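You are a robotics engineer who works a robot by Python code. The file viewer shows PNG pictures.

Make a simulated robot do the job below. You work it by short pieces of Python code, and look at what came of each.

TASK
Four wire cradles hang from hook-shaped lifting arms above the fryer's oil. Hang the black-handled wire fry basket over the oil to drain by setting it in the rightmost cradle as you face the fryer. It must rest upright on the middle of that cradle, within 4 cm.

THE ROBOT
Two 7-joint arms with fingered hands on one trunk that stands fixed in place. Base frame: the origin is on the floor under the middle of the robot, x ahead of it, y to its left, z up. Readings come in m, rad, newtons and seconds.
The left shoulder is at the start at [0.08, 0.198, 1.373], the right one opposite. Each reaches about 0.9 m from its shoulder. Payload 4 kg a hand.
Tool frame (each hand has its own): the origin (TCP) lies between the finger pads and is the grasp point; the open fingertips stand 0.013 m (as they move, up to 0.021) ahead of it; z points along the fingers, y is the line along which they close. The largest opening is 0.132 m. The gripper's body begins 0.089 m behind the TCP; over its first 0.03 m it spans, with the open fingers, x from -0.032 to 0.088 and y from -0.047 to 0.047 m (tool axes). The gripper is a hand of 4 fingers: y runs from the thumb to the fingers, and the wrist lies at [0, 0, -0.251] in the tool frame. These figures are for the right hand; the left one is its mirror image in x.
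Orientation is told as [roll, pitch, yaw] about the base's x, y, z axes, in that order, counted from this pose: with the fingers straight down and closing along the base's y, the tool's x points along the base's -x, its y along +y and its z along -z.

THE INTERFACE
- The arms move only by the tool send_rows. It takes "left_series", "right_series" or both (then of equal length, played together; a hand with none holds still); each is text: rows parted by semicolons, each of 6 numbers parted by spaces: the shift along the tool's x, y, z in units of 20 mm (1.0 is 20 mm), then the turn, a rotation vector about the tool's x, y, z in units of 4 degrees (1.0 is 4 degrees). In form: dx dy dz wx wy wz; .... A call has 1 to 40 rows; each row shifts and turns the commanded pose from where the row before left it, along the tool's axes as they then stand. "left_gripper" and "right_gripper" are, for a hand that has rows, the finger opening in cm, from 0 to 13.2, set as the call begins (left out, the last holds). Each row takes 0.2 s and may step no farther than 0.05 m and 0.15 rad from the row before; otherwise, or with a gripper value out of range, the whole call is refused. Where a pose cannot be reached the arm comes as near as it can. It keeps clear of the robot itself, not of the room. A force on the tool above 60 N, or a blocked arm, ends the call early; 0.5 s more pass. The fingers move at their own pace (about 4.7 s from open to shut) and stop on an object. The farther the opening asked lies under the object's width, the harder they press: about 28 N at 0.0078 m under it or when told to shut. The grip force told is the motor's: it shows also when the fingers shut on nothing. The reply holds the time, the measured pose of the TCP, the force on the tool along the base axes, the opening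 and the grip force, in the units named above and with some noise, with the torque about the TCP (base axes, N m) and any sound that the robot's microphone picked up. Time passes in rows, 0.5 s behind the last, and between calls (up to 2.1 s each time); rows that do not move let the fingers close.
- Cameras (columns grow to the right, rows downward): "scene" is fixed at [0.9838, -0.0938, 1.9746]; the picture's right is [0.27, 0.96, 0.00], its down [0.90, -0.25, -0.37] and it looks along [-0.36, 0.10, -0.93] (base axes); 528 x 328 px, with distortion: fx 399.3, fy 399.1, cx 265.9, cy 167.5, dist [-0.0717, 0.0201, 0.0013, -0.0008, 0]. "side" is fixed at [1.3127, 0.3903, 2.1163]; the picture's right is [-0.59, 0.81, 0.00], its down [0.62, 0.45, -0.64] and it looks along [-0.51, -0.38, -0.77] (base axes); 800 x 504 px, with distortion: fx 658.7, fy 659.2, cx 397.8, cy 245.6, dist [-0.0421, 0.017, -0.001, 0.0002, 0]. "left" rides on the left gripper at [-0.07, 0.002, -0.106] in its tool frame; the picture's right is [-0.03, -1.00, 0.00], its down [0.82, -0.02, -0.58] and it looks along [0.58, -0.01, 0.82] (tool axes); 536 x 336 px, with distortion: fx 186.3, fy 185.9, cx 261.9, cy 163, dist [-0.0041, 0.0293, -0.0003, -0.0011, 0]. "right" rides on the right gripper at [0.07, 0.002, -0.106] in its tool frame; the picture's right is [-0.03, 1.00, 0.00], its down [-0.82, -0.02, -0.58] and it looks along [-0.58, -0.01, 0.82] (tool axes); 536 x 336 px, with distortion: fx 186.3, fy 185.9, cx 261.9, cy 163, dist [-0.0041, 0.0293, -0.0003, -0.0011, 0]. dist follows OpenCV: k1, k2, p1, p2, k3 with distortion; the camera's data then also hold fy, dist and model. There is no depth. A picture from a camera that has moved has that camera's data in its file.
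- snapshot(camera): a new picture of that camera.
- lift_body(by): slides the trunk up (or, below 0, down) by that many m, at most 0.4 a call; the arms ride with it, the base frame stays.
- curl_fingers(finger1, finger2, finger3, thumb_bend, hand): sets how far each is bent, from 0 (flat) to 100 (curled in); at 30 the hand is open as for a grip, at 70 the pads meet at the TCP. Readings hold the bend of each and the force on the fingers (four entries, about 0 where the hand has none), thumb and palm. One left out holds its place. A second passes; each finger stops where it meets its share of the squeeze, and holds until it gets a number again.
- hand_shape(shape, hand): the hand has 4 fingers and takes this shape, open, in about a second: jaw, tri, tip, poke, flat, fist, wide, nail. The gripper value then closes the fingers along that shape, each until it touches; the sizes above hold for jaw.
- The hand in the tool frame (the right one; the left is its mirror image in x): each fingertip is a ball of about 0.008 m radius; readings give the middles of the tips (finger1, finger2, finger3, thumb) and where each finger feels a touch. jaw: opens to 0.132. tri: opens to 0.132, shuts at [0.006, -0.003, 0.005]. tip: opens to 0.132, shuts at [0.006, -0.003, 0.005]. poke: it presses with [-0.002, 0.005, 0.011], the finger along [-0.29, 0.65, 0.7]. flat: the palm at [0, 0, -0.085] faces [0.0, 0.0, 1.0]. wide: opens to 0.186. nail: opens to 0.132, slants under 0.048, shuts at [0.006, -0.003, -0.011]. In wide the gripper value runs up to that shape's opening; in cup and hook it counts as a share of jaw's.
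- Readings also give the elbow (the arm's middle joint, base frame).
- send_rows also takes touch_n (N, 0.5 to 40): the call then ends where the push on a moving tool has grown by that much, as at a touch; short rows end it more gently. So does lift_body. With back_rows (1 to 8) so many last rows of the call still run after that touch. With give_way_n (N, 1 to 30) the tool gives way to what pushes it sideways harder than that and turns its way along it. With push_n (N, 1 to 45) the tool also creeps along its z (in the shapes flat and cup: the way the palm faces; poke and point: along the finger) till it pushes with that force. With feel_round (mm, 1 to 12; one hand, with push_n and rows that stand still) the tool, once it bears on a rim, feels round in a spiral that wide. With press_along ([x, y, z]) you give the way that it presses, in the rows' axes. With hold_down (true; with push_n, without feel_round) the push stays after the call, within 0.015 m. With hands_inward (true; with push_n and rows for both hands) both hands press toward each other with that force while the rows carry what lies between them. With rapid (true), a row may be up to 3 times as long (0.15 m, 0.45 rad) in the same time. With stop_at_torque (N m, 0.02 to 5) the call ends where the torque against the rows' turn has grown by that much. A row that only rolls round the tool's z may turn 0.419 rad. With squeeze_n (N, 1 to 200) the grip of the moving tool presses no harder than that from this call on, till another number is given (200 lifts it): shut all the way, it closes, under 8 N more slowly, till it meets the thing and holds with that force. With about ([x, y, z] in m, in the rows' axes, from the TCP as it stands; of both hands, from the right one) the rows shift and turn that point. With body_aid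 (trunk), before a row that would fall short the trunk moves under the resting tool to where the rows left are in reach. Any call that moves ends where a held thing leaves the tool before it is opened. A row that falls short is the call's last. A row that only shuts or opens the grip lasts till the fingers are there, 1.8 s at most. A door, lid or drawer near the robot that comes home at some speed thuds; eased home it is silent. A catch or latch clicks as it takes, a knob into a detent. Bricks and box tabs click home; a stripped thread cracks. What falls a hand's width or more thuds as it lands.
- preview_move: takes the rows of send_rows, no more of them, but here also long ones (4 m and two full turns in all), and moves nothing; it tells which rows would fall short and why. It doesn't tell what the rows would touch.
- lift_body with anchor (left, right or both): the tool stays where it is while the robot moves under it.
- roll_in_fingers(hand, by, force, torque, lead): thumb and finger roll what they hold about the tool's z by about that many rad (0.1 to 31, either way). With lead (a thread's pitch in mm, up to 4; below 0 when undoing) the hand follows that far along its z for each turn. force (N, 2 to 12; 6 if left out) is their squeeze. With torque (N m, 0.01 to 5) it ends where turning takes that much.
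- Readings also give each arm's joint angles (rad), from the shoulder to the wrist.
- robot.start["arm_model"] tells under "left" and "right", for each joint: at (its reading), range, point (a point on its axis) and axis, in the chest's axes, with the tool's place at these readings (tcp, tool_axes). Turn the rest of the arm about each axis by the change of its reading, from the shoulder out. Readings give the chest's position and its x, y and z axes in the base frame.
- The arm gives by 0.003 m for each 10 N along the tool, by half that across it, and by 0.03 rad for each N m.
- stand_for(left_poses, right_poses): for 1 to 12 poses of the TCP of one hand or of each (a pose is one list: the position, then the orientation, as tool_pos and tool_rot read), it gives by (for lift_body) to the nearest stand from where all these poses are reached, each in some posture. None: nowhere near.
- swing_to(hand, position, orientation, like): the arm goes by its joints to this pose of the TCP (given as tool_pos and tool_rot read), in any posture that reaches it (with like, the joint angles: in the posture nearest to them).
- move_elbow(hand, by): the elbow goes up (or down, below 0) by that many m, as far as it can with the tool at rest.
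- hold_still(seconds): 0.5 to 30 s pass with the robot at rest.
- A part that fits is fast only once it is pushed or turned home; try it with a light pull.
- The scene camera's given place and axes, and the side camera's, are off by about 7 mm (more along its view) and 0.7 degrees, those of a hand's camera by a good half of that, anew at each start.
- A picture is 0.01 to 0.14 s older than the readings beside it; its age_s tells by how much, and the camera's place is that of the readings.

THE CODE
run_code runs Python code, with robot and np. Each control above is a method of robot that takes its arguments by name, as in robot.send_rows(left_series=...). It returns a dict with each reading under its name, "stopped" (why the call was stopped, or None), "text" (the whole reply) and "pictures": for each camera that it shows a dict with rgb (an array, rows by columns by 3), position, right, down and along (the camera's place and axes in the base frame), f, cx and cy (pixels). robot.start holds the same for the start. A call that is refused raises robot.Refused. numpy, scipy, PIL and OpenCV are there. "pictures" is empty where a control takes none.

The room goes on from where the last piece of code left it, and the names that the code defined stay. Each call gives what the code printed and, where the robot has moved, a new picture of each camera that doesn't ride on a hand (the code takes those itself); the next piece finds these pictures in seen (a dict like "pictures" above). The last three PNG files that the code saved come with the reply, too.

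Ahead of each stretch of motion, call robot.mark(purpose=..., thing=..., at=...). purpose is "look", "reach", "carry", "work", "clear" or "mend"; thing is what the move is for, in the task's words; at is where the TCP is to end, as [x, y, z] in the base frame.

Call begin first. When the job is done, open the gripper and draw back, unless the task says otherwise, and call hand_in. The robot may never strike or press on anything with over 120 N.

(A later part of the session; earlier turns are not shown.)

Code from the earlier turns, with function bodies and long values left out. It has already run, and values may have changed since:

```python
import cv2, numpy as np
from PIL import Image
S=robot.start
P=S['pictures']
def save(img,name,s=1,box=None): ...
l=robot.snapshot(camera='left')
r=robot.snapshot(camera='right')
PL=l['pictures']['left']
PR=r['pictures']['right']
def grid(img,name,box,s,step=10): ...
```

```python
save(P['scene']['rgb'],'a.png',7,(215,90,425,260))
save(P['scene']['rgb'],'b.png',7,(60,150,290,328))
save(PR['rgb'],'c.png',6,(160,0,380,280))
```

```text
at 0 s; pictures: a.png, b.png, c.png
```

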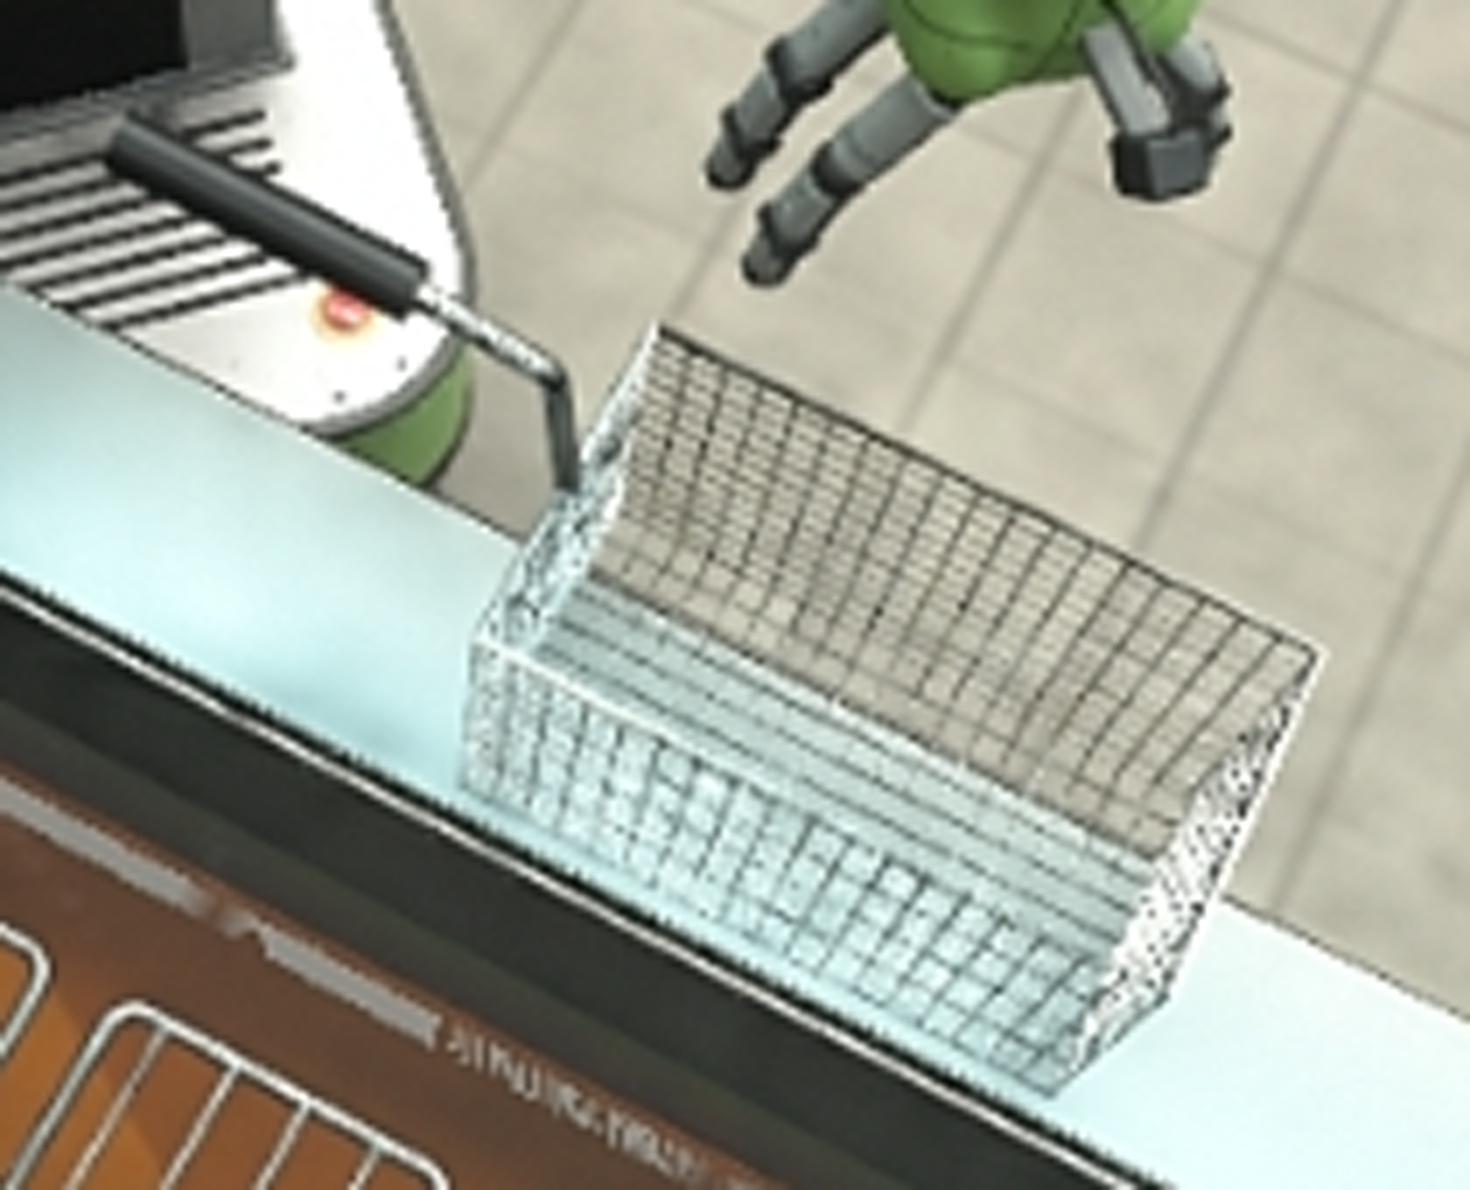

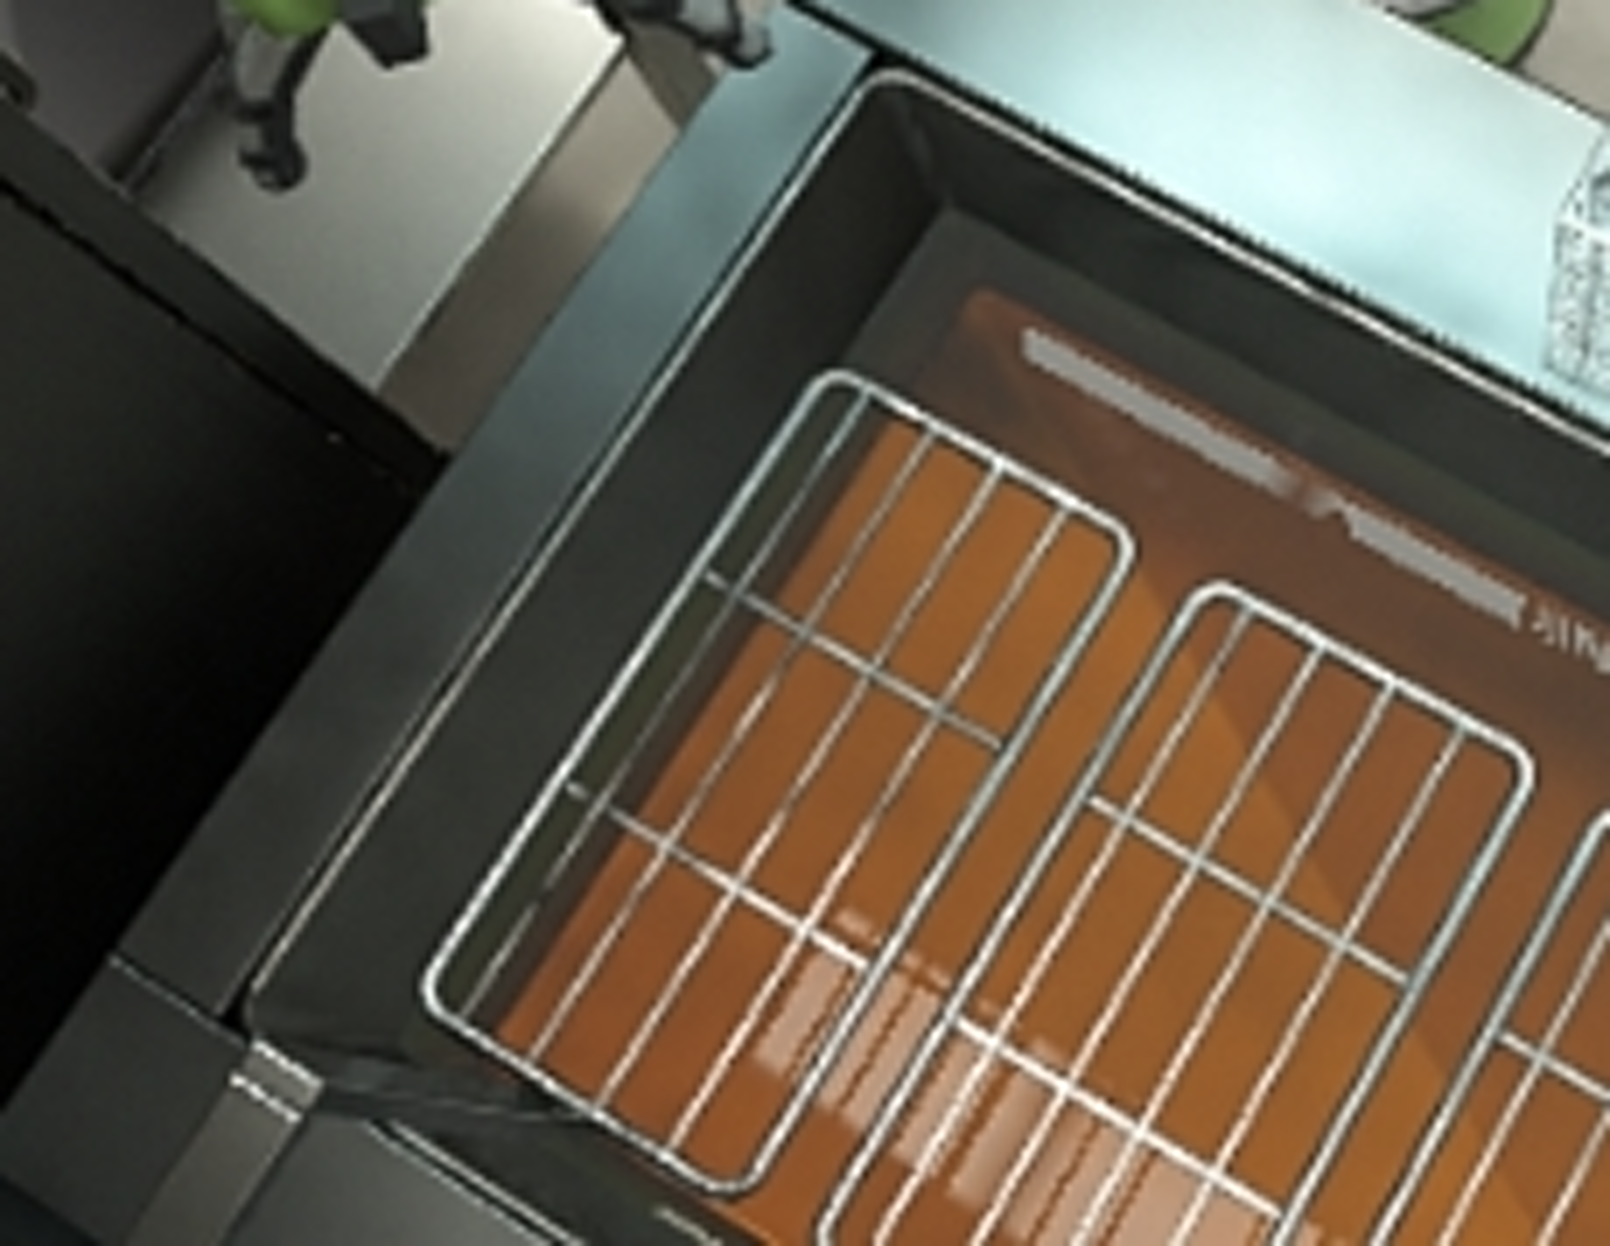

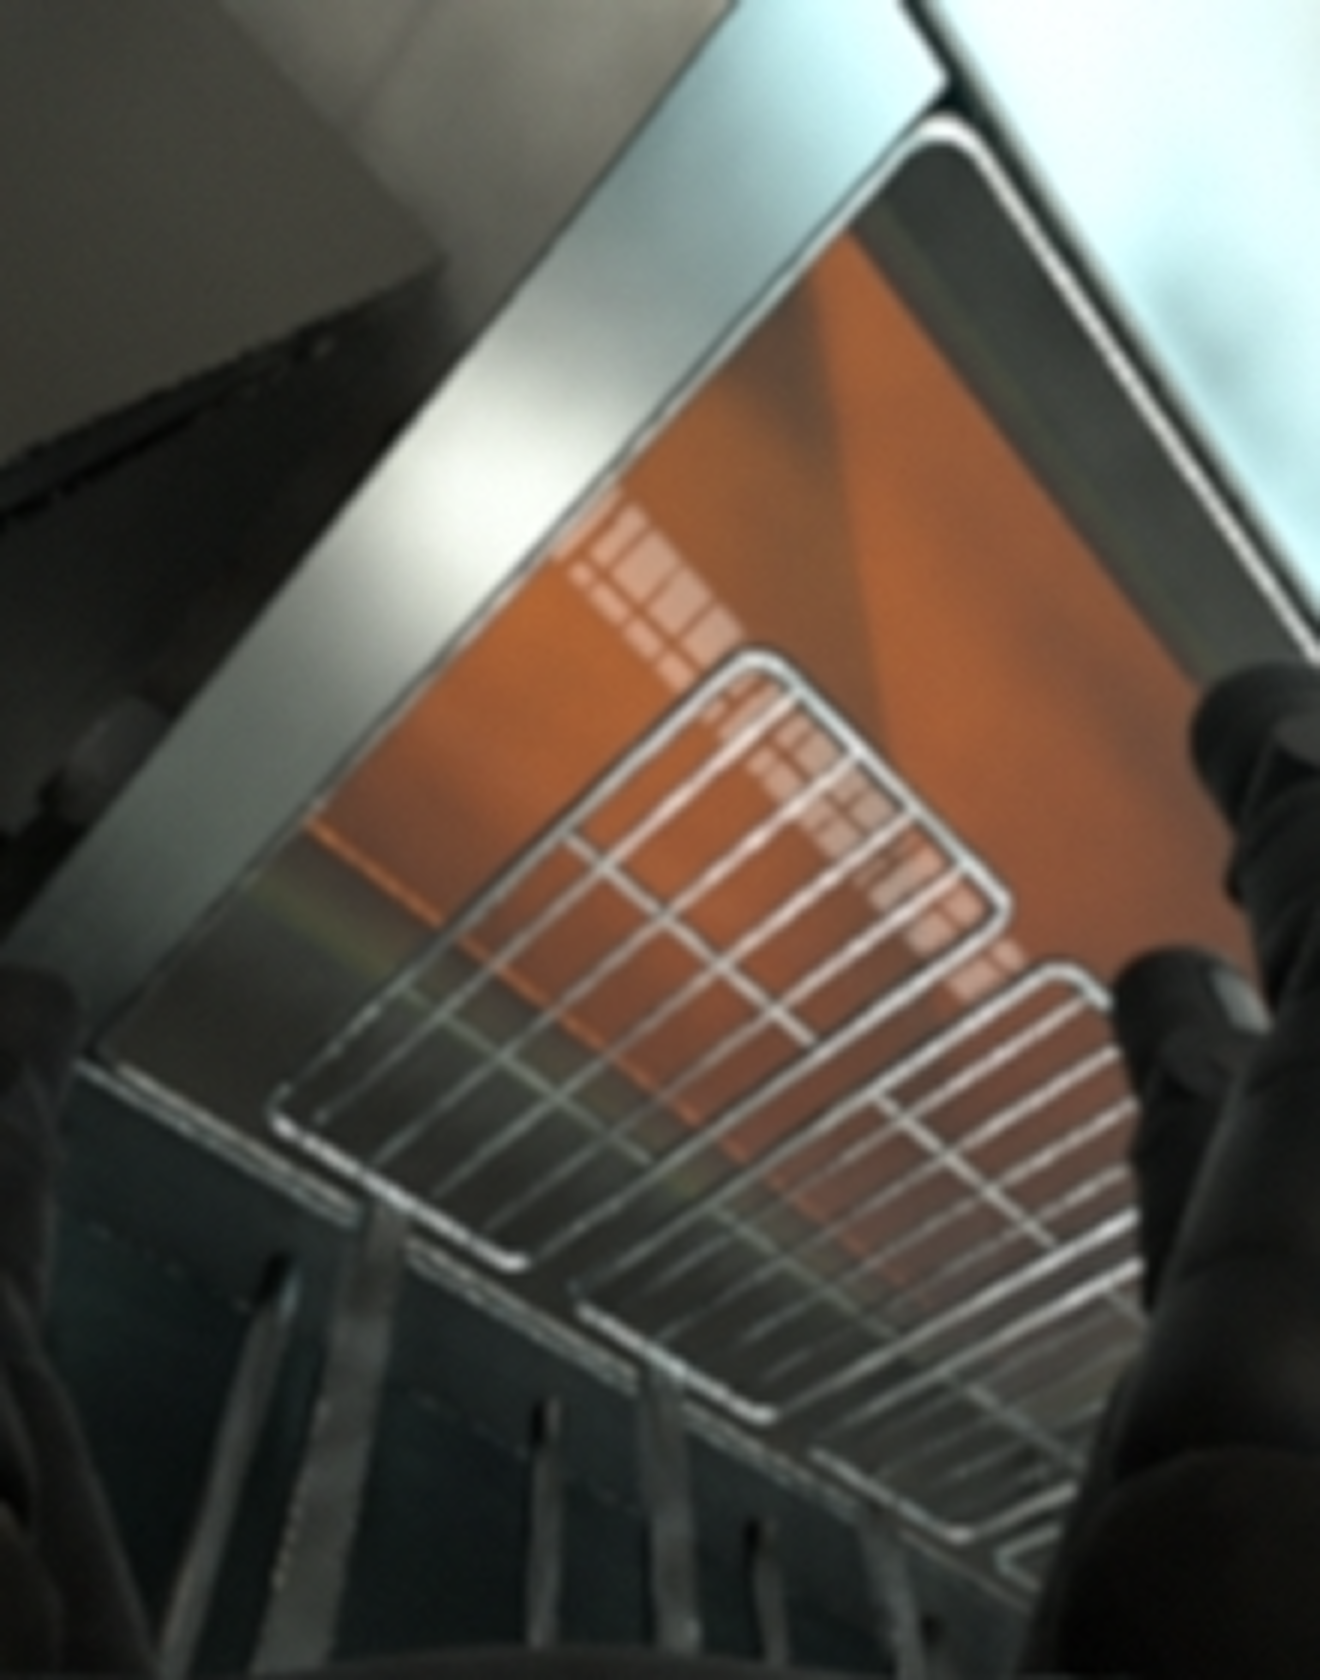

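```python
from scipy.spatial.transform import Rotation as Rot
from scipy.optimize import least_squares
R0=np.diag([-1.,1,-1])
def toolR(rpy): return Rot.from_euler('xyz',rpy).as_matrix()@R0
def torpy(R): return Rot.from_matrix(R@R0.T).as_euler('xyz')
def cam(p,d=None):
    R=np.array([p['right'],p['down'],p['along']]).T
    u,_,vt=np.linalg.svd(R);R=u@vt
    t=np.array(p['position'],float)
    if d is not None:
        t=t+R@d[:3]; R=R@Rot.from_rotvec(d[3:]).as_matrix()
    return dict(R=R,t=t,K=np.array([[p['f'],0,p['cx']],[0,p['fy'],p['cy']],[0,0,1]]),D=np.array(p['dist'],float))
def proj(c,X):
    X=np.atleast_2d(X);Y=(X-c['t'])@c['R']
    return cv2.projectPoints(Y.reshape(-1,1,3),np.zeros(3),np.zeros(3),c['K'],c['D'])[0].reshape(-1,2)
def ray(c,uv):
    n=cv2.undistortPoints(np.array(uv,float).reshape(1,1,2),c['K'],c['D']).ravel()
    d=c['R']@np.array([n[0],n[1],1]);return d/np.linalg.norm(d)
def tri(obs):
    A=np.zeros((3,3));b=np.zeros(3)
    for c,uv in obs:
        d=ray(c,uv);M=np.eye(3)-np.outer(d,d);A+=M;b+=M@c['t']
    return np.linalg.solve(A,b)
def onz(c,uv,z):
    d=ray(c,uv);return c['t']+d*(z-c['t'][2])/d[2]
def Z(x0,y0,s): return lambda X,Y:(x0+(X+.5)/s-.5,y0+(Y+.5)/s-.5)
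sA=Z(215,90,7);sB=Z(60,150,7);sF=Z(0,0,3);dB=Z(400,170,5);dC=Z(140,190,5);dF=Z(0,0,2);rC=Z(160,0,6);hF=Z(0,0,2.5)
O={
'hend':dict(scene=sA(120,141),side=dB(304,115)),
'hnear':dict(scene=sA(418,290),side=dB(368,342)),
'bend':dict(scene=sA(555,378),side=dB(393,462)),
'att':dict(scene=sA(568,488),side=dB(381,603),left=hF(1065,163)),
'B1':dict(scene=sA(658,325),side=dB(553,580),left=hF(900,291)),
'B2':dict(scene=sA(478,640),side=dB(212,622)),
'B3':dict(scene=sA(1325,652),side=dB(745,1170)),
'B4':dict(scene=sA(1168,1000),side=dB(357,1228)),
'b4':dict(scene=sA(1058,1095),side=dB(320,1422)),
'b2':dict(scene=sA(462,790),side=dB(192,845)),
'L1':dict(scene=sF(584,358),side=dB(266,219)),
'L2':dict(scene=sF(518,447),side=dB(37,245)),
'cfr':dict(scene=sB(703,573),side=dC(902,352),right=rC(563,833)),
'cfl':dict(scene=sB(1005,749),side=dC(925,603),right=rC(820,1048)),
'crr':dict(scene=sB(562,784),side=dC(701,375),right=rC(398,985)),
'crl':dict(scene=sB(874,971),side=dC(714,632),right=rC(655,1163)),
'f1':dict(scene=sB(868,390),side=dC(1103,358),right=rC(800,692)),
'f4':dict(scene=sB(1068,502),side=dC(1128,520),right=rC(965,865)),
'r1':dict(scene=sB(461,1027),side=dC(503,428)),
'r4':dict(scene=sB(664,1157),side=dC(503,598)),
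'x11':dict(scene=sB(742,597),side=dC(904,382),right=rC(601,868)),
'x14':dict(scene=sB(937,710),side=dC(919,549),right=rC(777,1012)),
'c2fr':dict(scene=sB(1086,797),side=dC(932,668),right=rC(872,1092)),
'c2fl':dict(scene=sB(1412,986),side=dC(959,955)),
'c2rr':dict(scene=sB(952,1018),side=dC(717,692),right=rC(708,1202)),
'c2rl':dict(scene=sB(1290,1220),side=dC(731,987)),
'hook':dict(scene=sB(290,1062),side=dC(366,140)),
}
for hand in ['left','right']:
    R=toolR(S[hand+'_tool_rot']);T=np.array(S[hand+'_tool_pos'])+np.array(S[hand+'_fingertips'])@R.T
    print(hand,T.round(3))
    for k in ['scene','side']: print(k,proj(cam(P[k]),T).round(1))
PP=dict(scene=P['scene'],side=P['side'],left=PL,right=PR)
C0={k:cam(v) for k,v in PP.items()}
for n,o in O.items():
    X=tri([(C0[k],uv) for k,uv in o.items()])
    print(n,X.round(3),{k:(proj(C0[k],X)[0]-uv).round(1) for k,uv in o.items()})
def overlay(p,c,pts,name,s,box,lines=()):
    img=p['rgb'][box[1]:box[3],box[0]:box[2]]
    img=cv2.resize(np.ascontiguousarray(img),None,fx=s,fy=s,interpolation=cv2.INTER_CUBIC)
    f=lambda X:((proj(c,X)-box[:2]+.5)*s-.5).round().astype(int)
    if len(pts):
        for u in f(np.array(pts)): cv2.circle(img,tuple(map(int,u)),3,(255,0,0),-1)
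    for L in lines: cv2.polylines(img,[f(np.array(L)).astype(np.int32)],False,(0,255,0),1)
    if name: Image.fromarray(img).save(name)
    return img
TT=np.vstack([np.array(S[h+'_tool_pos'])+np.array(S[h+'_fingertips'])@toolR(S[h+'_tool_rot']).T for h in ['left','right']])
overlay(P['scene'],C0['scene'],TT,'a.png',5,(80,80,400,190))
overlay(P['side'],C0['side'],TT,'b.png',5,(300,110,630,330))
```

```text
left [[0.615 0.292 1.174]
 [0.579 0.291 1.175]
 [0.578 0.144 1.174]
 [0.615 0.143 1.174]]
scene [[384.1 110.9]
 [378.1  98. ]
 [318.4 112.5]
 [323.3 126.3]]
side [[592.4 316.8]
 [601.  302.3]
 [526.8 263. ]
 [516.4 276. ]]
right [[ 0.551 -0.213  1.174]
 [ 0.587 -0.213  1.174]
 [ 0.586 -0.361  1.174]
 [ 0.551 -0.361  1.174]]
scene [[162.4 140.1]
 [165.2 154.3]
 [ 98.5 170.8]
 [ 96.8 156.5]]
side [[379.4 173.4]
 [368.7 183.6]
 [313.2 153.7]
 [324.1 144.6]]
hend [ 0.521 -0.044  1.19 ] {'scene': array([ 0.5, -2.7]), 'side': array([-2.6,  2. ])}
hnear [0.595 0.035 1.181] {'scene': array([ 0.4, -2.1]), 'side': array([-2.1,  1.5])}
bend [0.633 0.069 1.173] {'scene': array([ 0.5, -2.2]), 'side': array([-2.3,  1.6])}
att [0.642 0.077 1.101] {'scene': array([ 0.7, -2.3]), 'side': array([-2.7,  1.8]), 'left': array([0.1, 0.9])}
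B1 [0.598 0.124 1.108] {'scene': array([ 1. , -1.3]), 'side': array([-3.2,  0.5]), 'left': array([-2.3,  1.5])}
B2 [0.688 0.031 1.103] {'scene': array([ 0.5, -2.2]), 'side': array([-2.4,  1.4])}
B3 [0.77  0.3   1.107] {'scene': array([ 0.4, -1.7]), 'side': array([-2. ,  1.3])}
B4 [0.865 0.206 1.108] {'scene': array([ 0.5, -2.1]), 'side': array([-2.6,  1.4])}
b4 [0.866 0.208 0.95 ] {'scene': array([ 0.4, -1.7]), 'side': array([-2.2,  1.1])}
b2 [0.691 0.031 0.947] {'scene': array([ 0.7, -2.6]), 'side': array([-3.1,  1.6])}
L1 [ 0.37  -0.142  0.932] {'scene': array([ 0.5, -2.6]), 'side': array([-2.7,  1.8])}
L2 [ 0.448 -0.223  0.931] {'scene': array([ 0.6, -2.5]), 'side': array([-2.7,  1.6])}
cfr [ 0.677 -0.303  0.941] {'scene': array([-1.7, -3.4]), 'side': array([-3.6,  2.6]), 'right': array([2.7, 0. ])}
cfl [ 0.774 -0.207  0.94 ] {'scene': array([-1.4, -2.5]), 'side': array([-3.5,  2.2]), 'right': array([ 2.2, -0.2])}
crr [ 0.74  -0.369  0.941] {'scene': array([-1.9, -3.7]), 'side': array([-3.6,  2.4]), 'right': array([2.7, 0.2])}
crl [ 0.838 -0.271  0.938] {'scene': array([-2. , -2.9]), 'side': array([-3.6,  2.2]), 'right': array([ 2.5, -0.1])}
f1 [ 0.626 -0.227  0.943] {'scene': array([-0.8, -2.7]), 'side': array([-3.5,  2.2]), 'right': array([ 2.2, -0.5])}
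f4 [ 0.69  -0.163  0.942] {'scene': array([-1.1, -2.4]), 'side': array([-3.8,  2.4]), 'right': array([ 2.7, -0.6])}
r1 [ 0.826 -0.399  0.974] {'scene': array([ 1.5, -3. ]), 'side': array([-3.6,  0.7])}
r4 [ 0.886 -0.341  0.966] {'scene': array([ 1.4, -2.9]), 'side': array([-3.4,  0.7])}
x11 [ 0.69  -0.291  0.942] {'scene': array([-1.7, -3.3]), 'side': array([-3.6,  2.6]), 'right': array([2.6, 0. ])}
x14 [ 0.754 -0.226  0.942] {'scene': array([-0.8, -2.5]), 'side': array([-3.3,  1.9]), 'right': array([ 1.8, -0.2])}
c2fr [ 0.798 -0.183  0.94 ] {'scene': array([-1.8, -2.7]), 'side': array([-3.6,  2.7]), 'right': array([ 2.4, -0.1])}
c2fl [ 0.899 -0.08   0.962] {'scene': array([ 0.8, -2.5]), 'side': array([-3.,  1.])}
c2rr [ 0.861 -0.248  0.94 ] {'scene': array([-2.3, -3. ]), 'side': array([-3.6,  2.7]), 'right': array([2.5, 0. ])}
c2rl [ 0.963 -0.14   0.966] {'scene': array([ 0.9, -2.4]), 'side': array([-2.9,  0.8])}
hook [ 0.86  -0.373  1.21 ] {'scene': array([ 1.6, -3. ]), 'side': array([-3.2,  0.5])}
at 0 s; pictures: a.png, b.png
```

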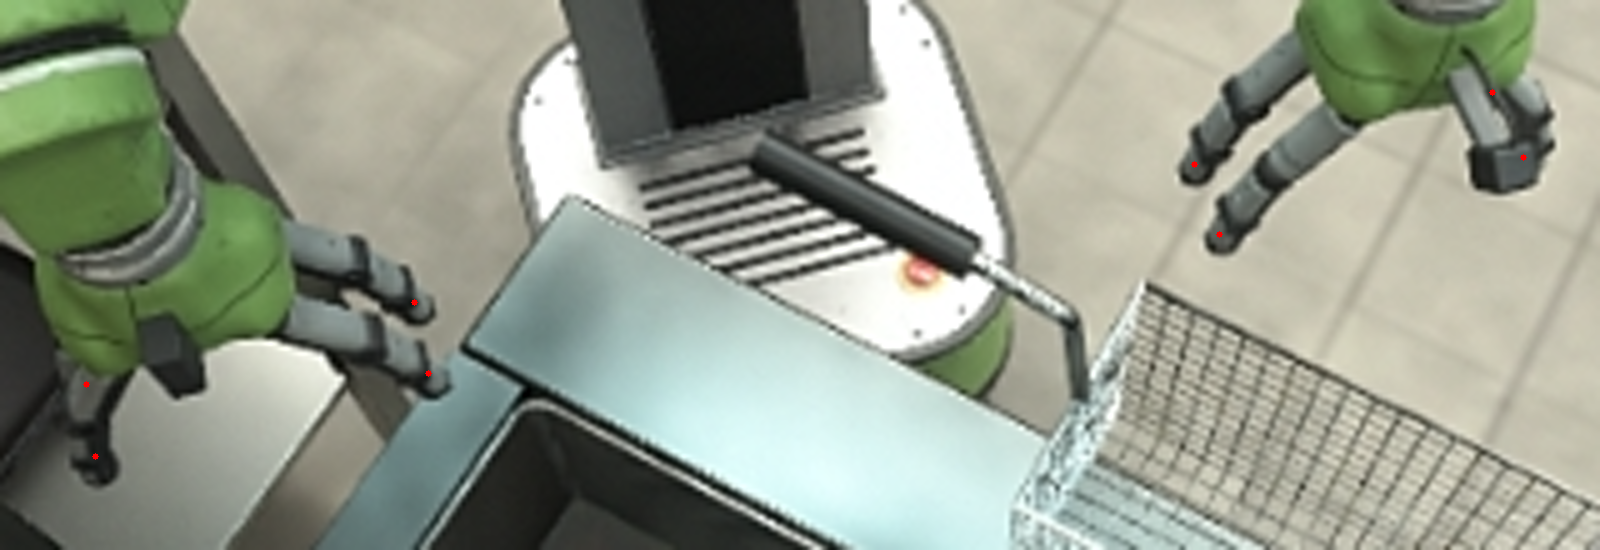

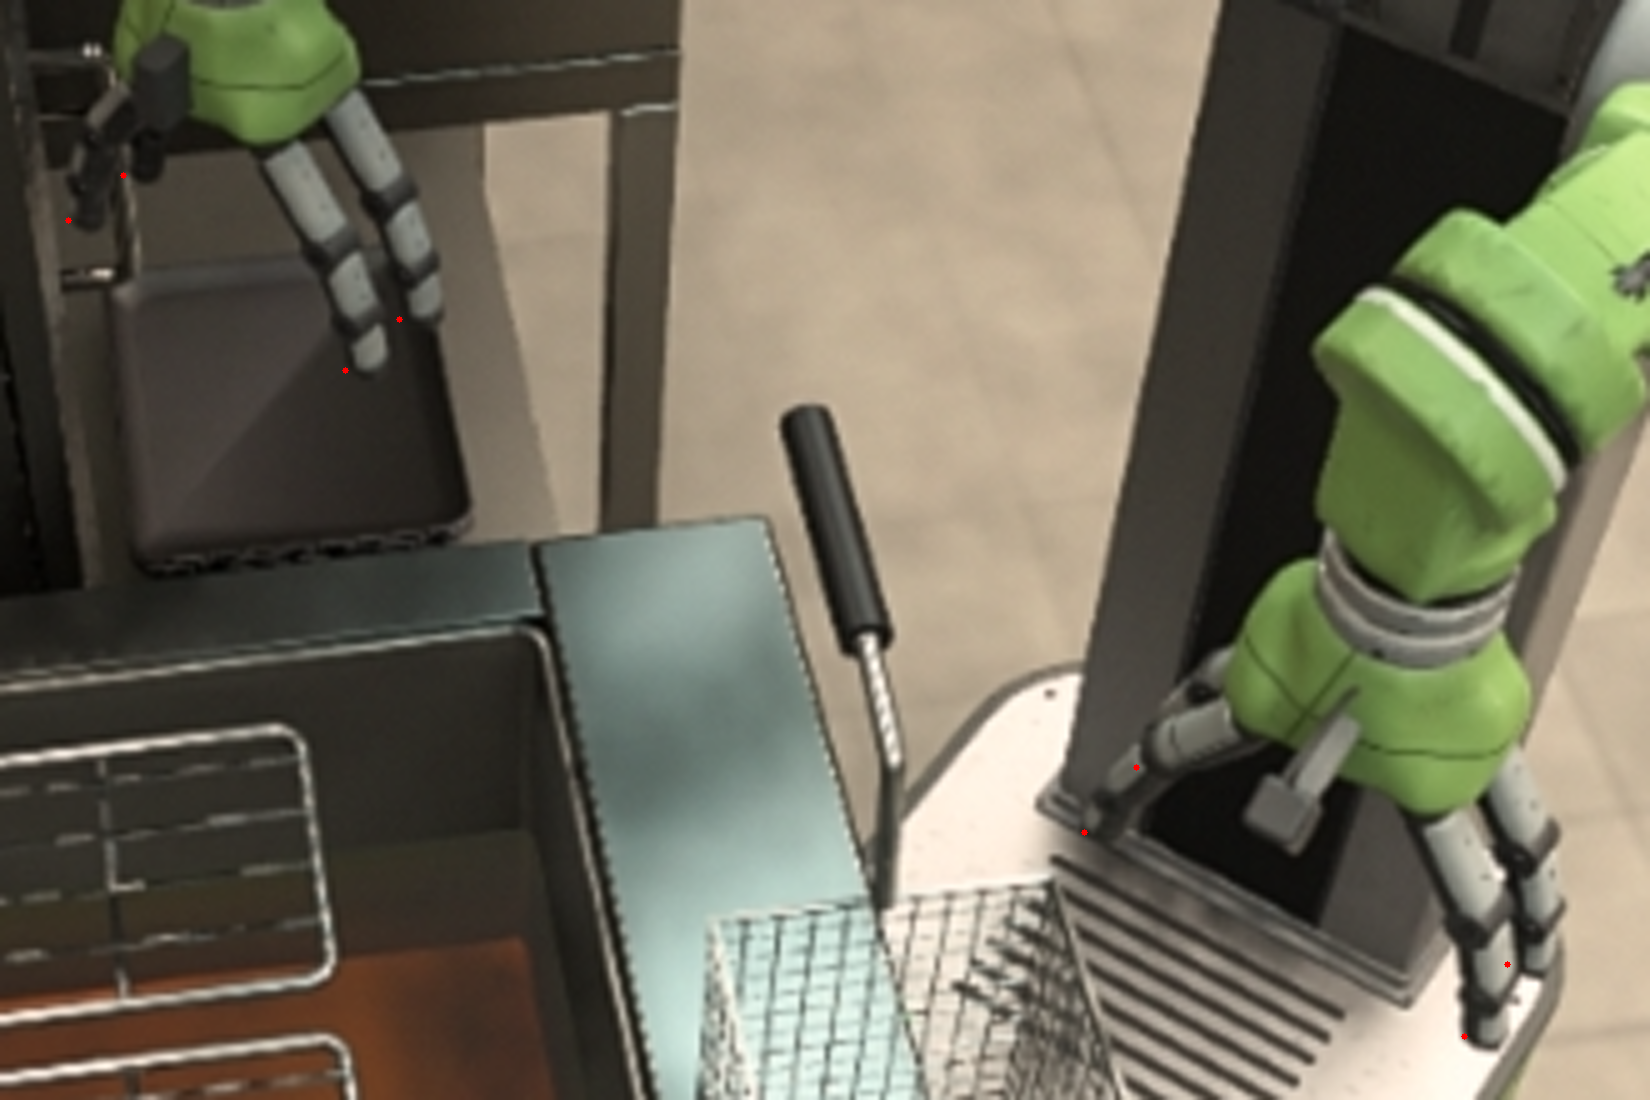

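```python
oa=Z(80,80,5);ob=Z(300,110,5)
KN=[('scene',2,oa(1195,168)),('scene',3,oa(1221,238)),('scene',4,oa(420,307)),('scene',5,oa(434,381)),('scene',6,oa(98,470)),
('side',0,ob(1486,1028)),('side',1,ob(1531,957)),('side',3,ob(1101,824)),('side',4,ob(425,310)),('side',5,ob(369,361)),('side',6,ob(89,214)),('side',7,ob(147,167))]
names=list(O);ck=list(PP)
X0=np.array([tri([(C0[k],uv) for k,uv in O[n].items()]) for n in names])
groups=[['B1','B2','B3','B4'],['L1','L2'],['cfr','cfl','crr','crl','f1','f4','r1','r4','x11','x14','c2fr','c2fl','c2rr','c2rl']]
def res(v):
    cs={k:cam(PP[k],v[6*i:6*i+6]) for i,k in enumerate(ck)};X=v[24:].reshape(-1,3);r=[]
    for i,k in enumerate(ck):
        f=1 if k in('scene','side') else .6
        r+=list(v[6*i:6*i+6]/(f*np.array([.004,.004,.007,.007,.007,.007])))
    for n,x in zip(names,X):
        for k,uv in O[n].items(): r+=list((proj(cs[k],x)[0]-uv)/.5)
    for k,i,uv in KN: r+=list((proj(cs[k],TT[i])[0]-uv)/.7)
    for g in groups:
        z=np.array([X[names.index(n),2] for n in g]);r+=list((z-z.mean())/.002)
    return np.array(r)
sol=least_squares(res,np.r_[np.zeros(24),X0.ravel()],loss='soft_l1')
print(sol.cost,sol.x[:24].reshape(4,6).round(4))
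DC={k:sol.x[6*i:6*i+6] for i,k in enumerate(ck)}
C={k:cam(PP[k],DC[k]) for k in ck}
W=dict(zip(names,sol.x[24:].reshape(-1,3)))
for n in names: print(n,W[n].round(4),{k:(proj(C[k],W[n])[0]-uv).round(1) for k,uv in O[n].items()})
ang=lambda v:np.degrees(np.arctan2(v[1],v[0]))
for a,b in [('hend','hnear'),('hend','bend'),('B1','B3'),('B2','B4'),('B1','B2'),('B3','B4'),('f1','r1'),('f4','r4'),('cfr','cfl'),('crr','crl'),('cfr','c2fl'),('L1','L2')]:
    print(a,b,np.linalg.norm(W[b]-W[a]).round(4),ang(W[b]-W[a]).round(1))
bc=np.mean([W[k] for k in['B1','B2','B3','B4']],0);cc=np.mean([W[k] for k in['cfr','cfl','crr','crl','f1','f4','r1','r4']],0)
print(bc,cc)
```

```text
23.11692065782111 [[ 0.      0.0007  0.0007  0.0039 -0.003   0.0083]
 [-0.0019 -0.0007 -0.0026 -0.0032 -0.0055 -0.0009]
 [-0.0016  0.0008  0.0011 -0.0002 -0.0008  0.0007]
 [ 0.0027  0.0023 -0.0001 -0.005   0.0061 -0.0034]]
hend [ 0.5232 -0.0469  1.1907] {'scene': array([ 0. , -0.1]), 'side': array([-0.1,  0.1])}
hnear [0.5973 0.0311 1.1797] {'scene': array([-0.1,  0.4]), 'side': array([ 0.2, -0.2])}
bend [0.6344 0.0658 1.1712] {'scene': array([-0. ,  0.1]), 'side': array([ 0., -0.])}
att [0.6404 0.0729 1.0926] {'scene': array([-0.2, -0.2]), 'side': array([0.2, 0.9]), 'left': array([0.1, 0.1])}
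B1 [0.5954 0.1202 1.1012] {'scene': array([0.1, 0.4]), 'side': array([-0.2, -0.8]), 'left': array([-0.2, -0. ])}
B2 [0.6885 0.0267 1.1   ] {'scene': array([0.1, 0.2]), 'side': array([ 0. , -0.2])}
B3 [0.7705 0.2972 1.101 ] {'scene': array([-0. , -0.2]), 'side': array([-0.1,  0.1])}
B4 [0.8647 0.2028 1.1005] {'scene': array([ 0.1, -0.5]), 'side': array([-0.3,  0.1])}
b4 [0.8656 0.204  0.9384] {'scene': array([-0. ,  0.1]), 'side': array([ 0., -0.])}
b2 [0.689  0.0257 0.9379] {'scene': array([ 0.1, -0.5]), 'side': array([-0.3,  0.1])}
L1 [ 0.3684 -0.1469  0.9275] {'scene': array([-0.2,  0.1]), 'side': array([0.2, 0.1])}
L2 [ 0.4467 -0.2281  0.9268] {'scene': array([0.1, 0.4]), 'side': array([ 0.1, -0.3])}
cfr [ 0.6798 -0.3037  0.9448] {'scene': array([-0.4, -0.4]), 'side': array([-0.1,  0.2]), 'right': array([0.1, 0.2])}
cfl [ 0.7767 -0.2072  0.9449] {'scene': array([0.3, 0.1]), 'side': array([ 0. , -0.2]), 'right': array([-0.1,  0. ])}
crr [ 0.7434 -0.3687  0.9445] {'scene': array([-0.4, -0.3]), 'side': array([-0.1,  0.1]), 'right': array([0.2, 0.2])}
crl [ 0.8406 -0.271   0.9431] {'scene': array([-0. ,  0.1]), 'side': array([ 0. , -0.3]), 'right': array([0.2, 0.1])}
f1 [ 0.6293 -0.2271  0.947 ] {'scene': array([0.4, 0. ]), 'side': array([-0.,  0.]), 'right': array([-0.2, -0.1])}
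f4 [ 0.693  -0.1637  0.9465] {'scene': array([0.2, 0.1]), 'side': array([-0.4, -0. ]), 'right': array([ 0.1, -0.4])}
r1 [ 0.8195 -0.4177  0.9464] {'scene': array([-0.3, -0.3]), 'side': array([-0. ,  0.5])}
r4 [ 0.8829 -0.3548  0.9451] {'scene': array([0.1, 0. ]), 'side': array([-0.1, -0.1])}
x11 [ 0.6932 -0.291   0.9456] {'scene': array([-0.3, -0.4]), 'side': array([-0.1,  0.4]), 'right': array([0.1, 0.1])}
x14 [ 0.7572 -0.2265  0.9461] {'scene': array([0.9, 0.3]), 'side': array([ 0.2, -0.2]), 'right': array([-0.5, -0.1])}
c2fr [ 0.8007 -0.1833  0.9447] {'scene': array([-0.1, -0.2]), 'side': array([-0.1,  0. ]), 'right': array([0.1, 0.1])}
c2fl [ 0.8974 -0.0872  0.9456] {'scene': array([-0. , -0.1]), 'side': array([-0.1,  0.1])}
c2rr [ 0.8634 -0.2479  0.9449] {'scene': array([-0.3, -0.1]), 'side': array([0. , 0.1]), 'right': array([0.2, 0.1])}
c2rl [ 0.9616 -0.1497  0.9462] {'scene': array([-0.3, -0. ]), 'side': array([0.1, 0.2])}
hook [ 0.8573 -0.3856  1.1955] {'scene': array([-0.1,  0.3]), 'side': array([ 0.3, -0.1])}
hend hnear 0.1082 46.5
hend bend 0.1595 45.4
B1 B3 0.249 45.3
B2 B4 0.2491 45.0
B1 B2 0.132 -45.1
B3 B4 0.1333 -45.0
f1 r1 0.2692 -45.1
f4 r4 0.2694 -45.2
cfr cfl 0.1368 44.9
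crr crl 0.1378 45.1
cfr c2fl 0.3069 44.9
L1 L2 0.1128 -46.1
[0.72974986 0.16171576 1.10065157] [ 0.75814696 -0.28922981  0.94528212]
at 0 s; pictures: none, as the robot has not moved
```

```python
AM=S['arm_model']['right']
def fk(q,AM=AM):
    R=np.eye(3);t=np.zeros(3);pts=[]
    for i in range(7):
        a=np.array(AM['axis'][i]);a=a/np.linalg.norm(a);p=np.array(AM['point'][i])
        pts.append(R@p+t)
        Ri=Rot.from_rotvec(a*(q[i]-AM['at'][i])).as_matrix()
        t=t+R@(p-Ri@p);R=R@Ri
    return R@np.array(AM['tcp'])+t,R@np.array(AM['tool_axes']).T,np.array(pts)
CH=np.array(S['chest position']);CA=np.array(S['chest axes']).T
p,R,_=fk(AM['at']);print(CH+CA@p,CA@R)
lo,hi=np.array(AM['range']).T
def ik(pos,R,dz=0,q0=None):
    q0=np.clip(np.array(AM['at']) if q0 is None else q0,lo+1e-3,hi-1e-3)
    def f(q):
        p,Rr,_=fk(q)
        return np.r_[(CH+[0,0,dz]+CA@p-pos)*10,Rot.from_matrix(CA@Rr@R.T).as_rotvec()]
    s=least_squares(f,q0,bounds=(lo,hi));r=f(s.x)
    return s.x,np.linalg.norm(r[:3])/10,np.degrees(np.linalg.norm(r[3:]))
def GR(yaw,lean): return toolR([0,np.radians(lean),np.radians(yaw)])
print(GR(45,10)[:,2])
u=np.array([1,1,0])/2**.5;d=np.array([1,-1,0])/2**.5
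hd=(W['hend']-W['hnear']);hd/=np.linalg.norm(hd)
G=W['hnear']+hd*.028;Lg=(bc-G)@u;print(G,Lg)
E=cc-d*Lg;E[2]=G[2]+.015;print(E)
for lean in [-10,0,5,10,15,20,25,30]:
    out=[]
    for pos,yaw in [(G,45),(G+[0,0,.06],45),((G+E)/2+[0,0,.06],0),(E+[0,0,.05],-45),(E,-45)]:
        q,e,a=ik(pos,GR(yaw,lean),.055);out.append((round(e,4),round(a,1),round(q[5],2)))
    print(lean,[tuple(map(float,o)) for o in out])
    print('   ',robot.stand_for(right_poses=[list(map(float,np.r_[pos,torpy(GR(yaw,lean))])) for pos,yaw in [(G,45),(G+[0,0,.06],45),((G+E)/2+[0,0,.06],0),(E+[0,0,.05],-45),(E,-45)]])['text'])
save(P['scene']['rgb'],'a.png',12,(300,60,400,140))
save(P['side']['rgb'],'b.png',10,(505,210,625,330))
save(P['side']['rgb'],'c.png',10,(300,80,400,195))
```

```text
[ 0.56394932 -0.28715002  1.181451  ] [[-1.00001822e+00 -3.00320000e-04  2.50002000e-03]
 [-2.98860000e-04  1.00000000e+00  1.01140000e-04]
 [-2.50002000e-03  1.00320000e-04 -1.00001826e+00]]
[-0.1227878  -0.1227878  -0.98480775]
[0.57815232 0.01094048 1.18255173] 0.21380986678250394
[ 0.60696056 -0.1380434   1.19755173]
-10 [(0.0, 0.0, 2.32), (0.0, 0.0, 2.86), (0.0, 0.0, 2.74), (0.0, 0.0, 2.82), (0.0, 0.0, 2.86)]
    by: 0.0
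0 [(0.0, 0.0, 2.85), (0.0, 0.0, 2.69), (0.0, 0.0, 2.86), (0.0001, 0.2, 2.86), (0.0, 0.0, 2.86)]
    by: None
5 [(0.0, 0.0, 2.55), (0.0, 0.0, 2.84), (0.0013, 2.1, 2.86), (0.0001, 0.1, 2.86), (0.0, 0.1, 2.86)]
    by: None
10 [(0.0, 0.0, 2.66), (0.0026, 3.2, 2.86), (0.0041, 6.3, 2.86), (0.0018, 2.8, 2.86), (0.0, 0.0, 2.86)]
    by: None
15 [(0.0001, 0.1, 2.78), (0.0061, 6.8, 2.86), (0.0071, 10.5, 2.86), (0.0035, 5.3, 2.86), (0.0001, 0.2, 2.86)]
    by: None
20 [(0.0, 0.0, 2.81), (0.0108, 9.8, 2.86), (0.0104, 14.5, 2.86), (0.0053, 7.8, 2.86), (0.0003, 0.3, 2.86)]
    by: None
25 [(0.0, 0.0, 2.86), (0.0, 0.0, 2.72), (0.0144, 18.3, 2.86), (0.0071, 10.1, 2.86), (0.0026, 2.3, 2.86)]
    by: None
30 [(0.0018, 2.6, 2.86), (0.0023, 3.6, 2.86), (0.0201, 21.4, 2.86), (0.009, 12.2, 2.86), (0.0056, 3.7, 2.86)]
    by: None
at 0 s; pictures: scene, side, a.png, b.png, c.png
```

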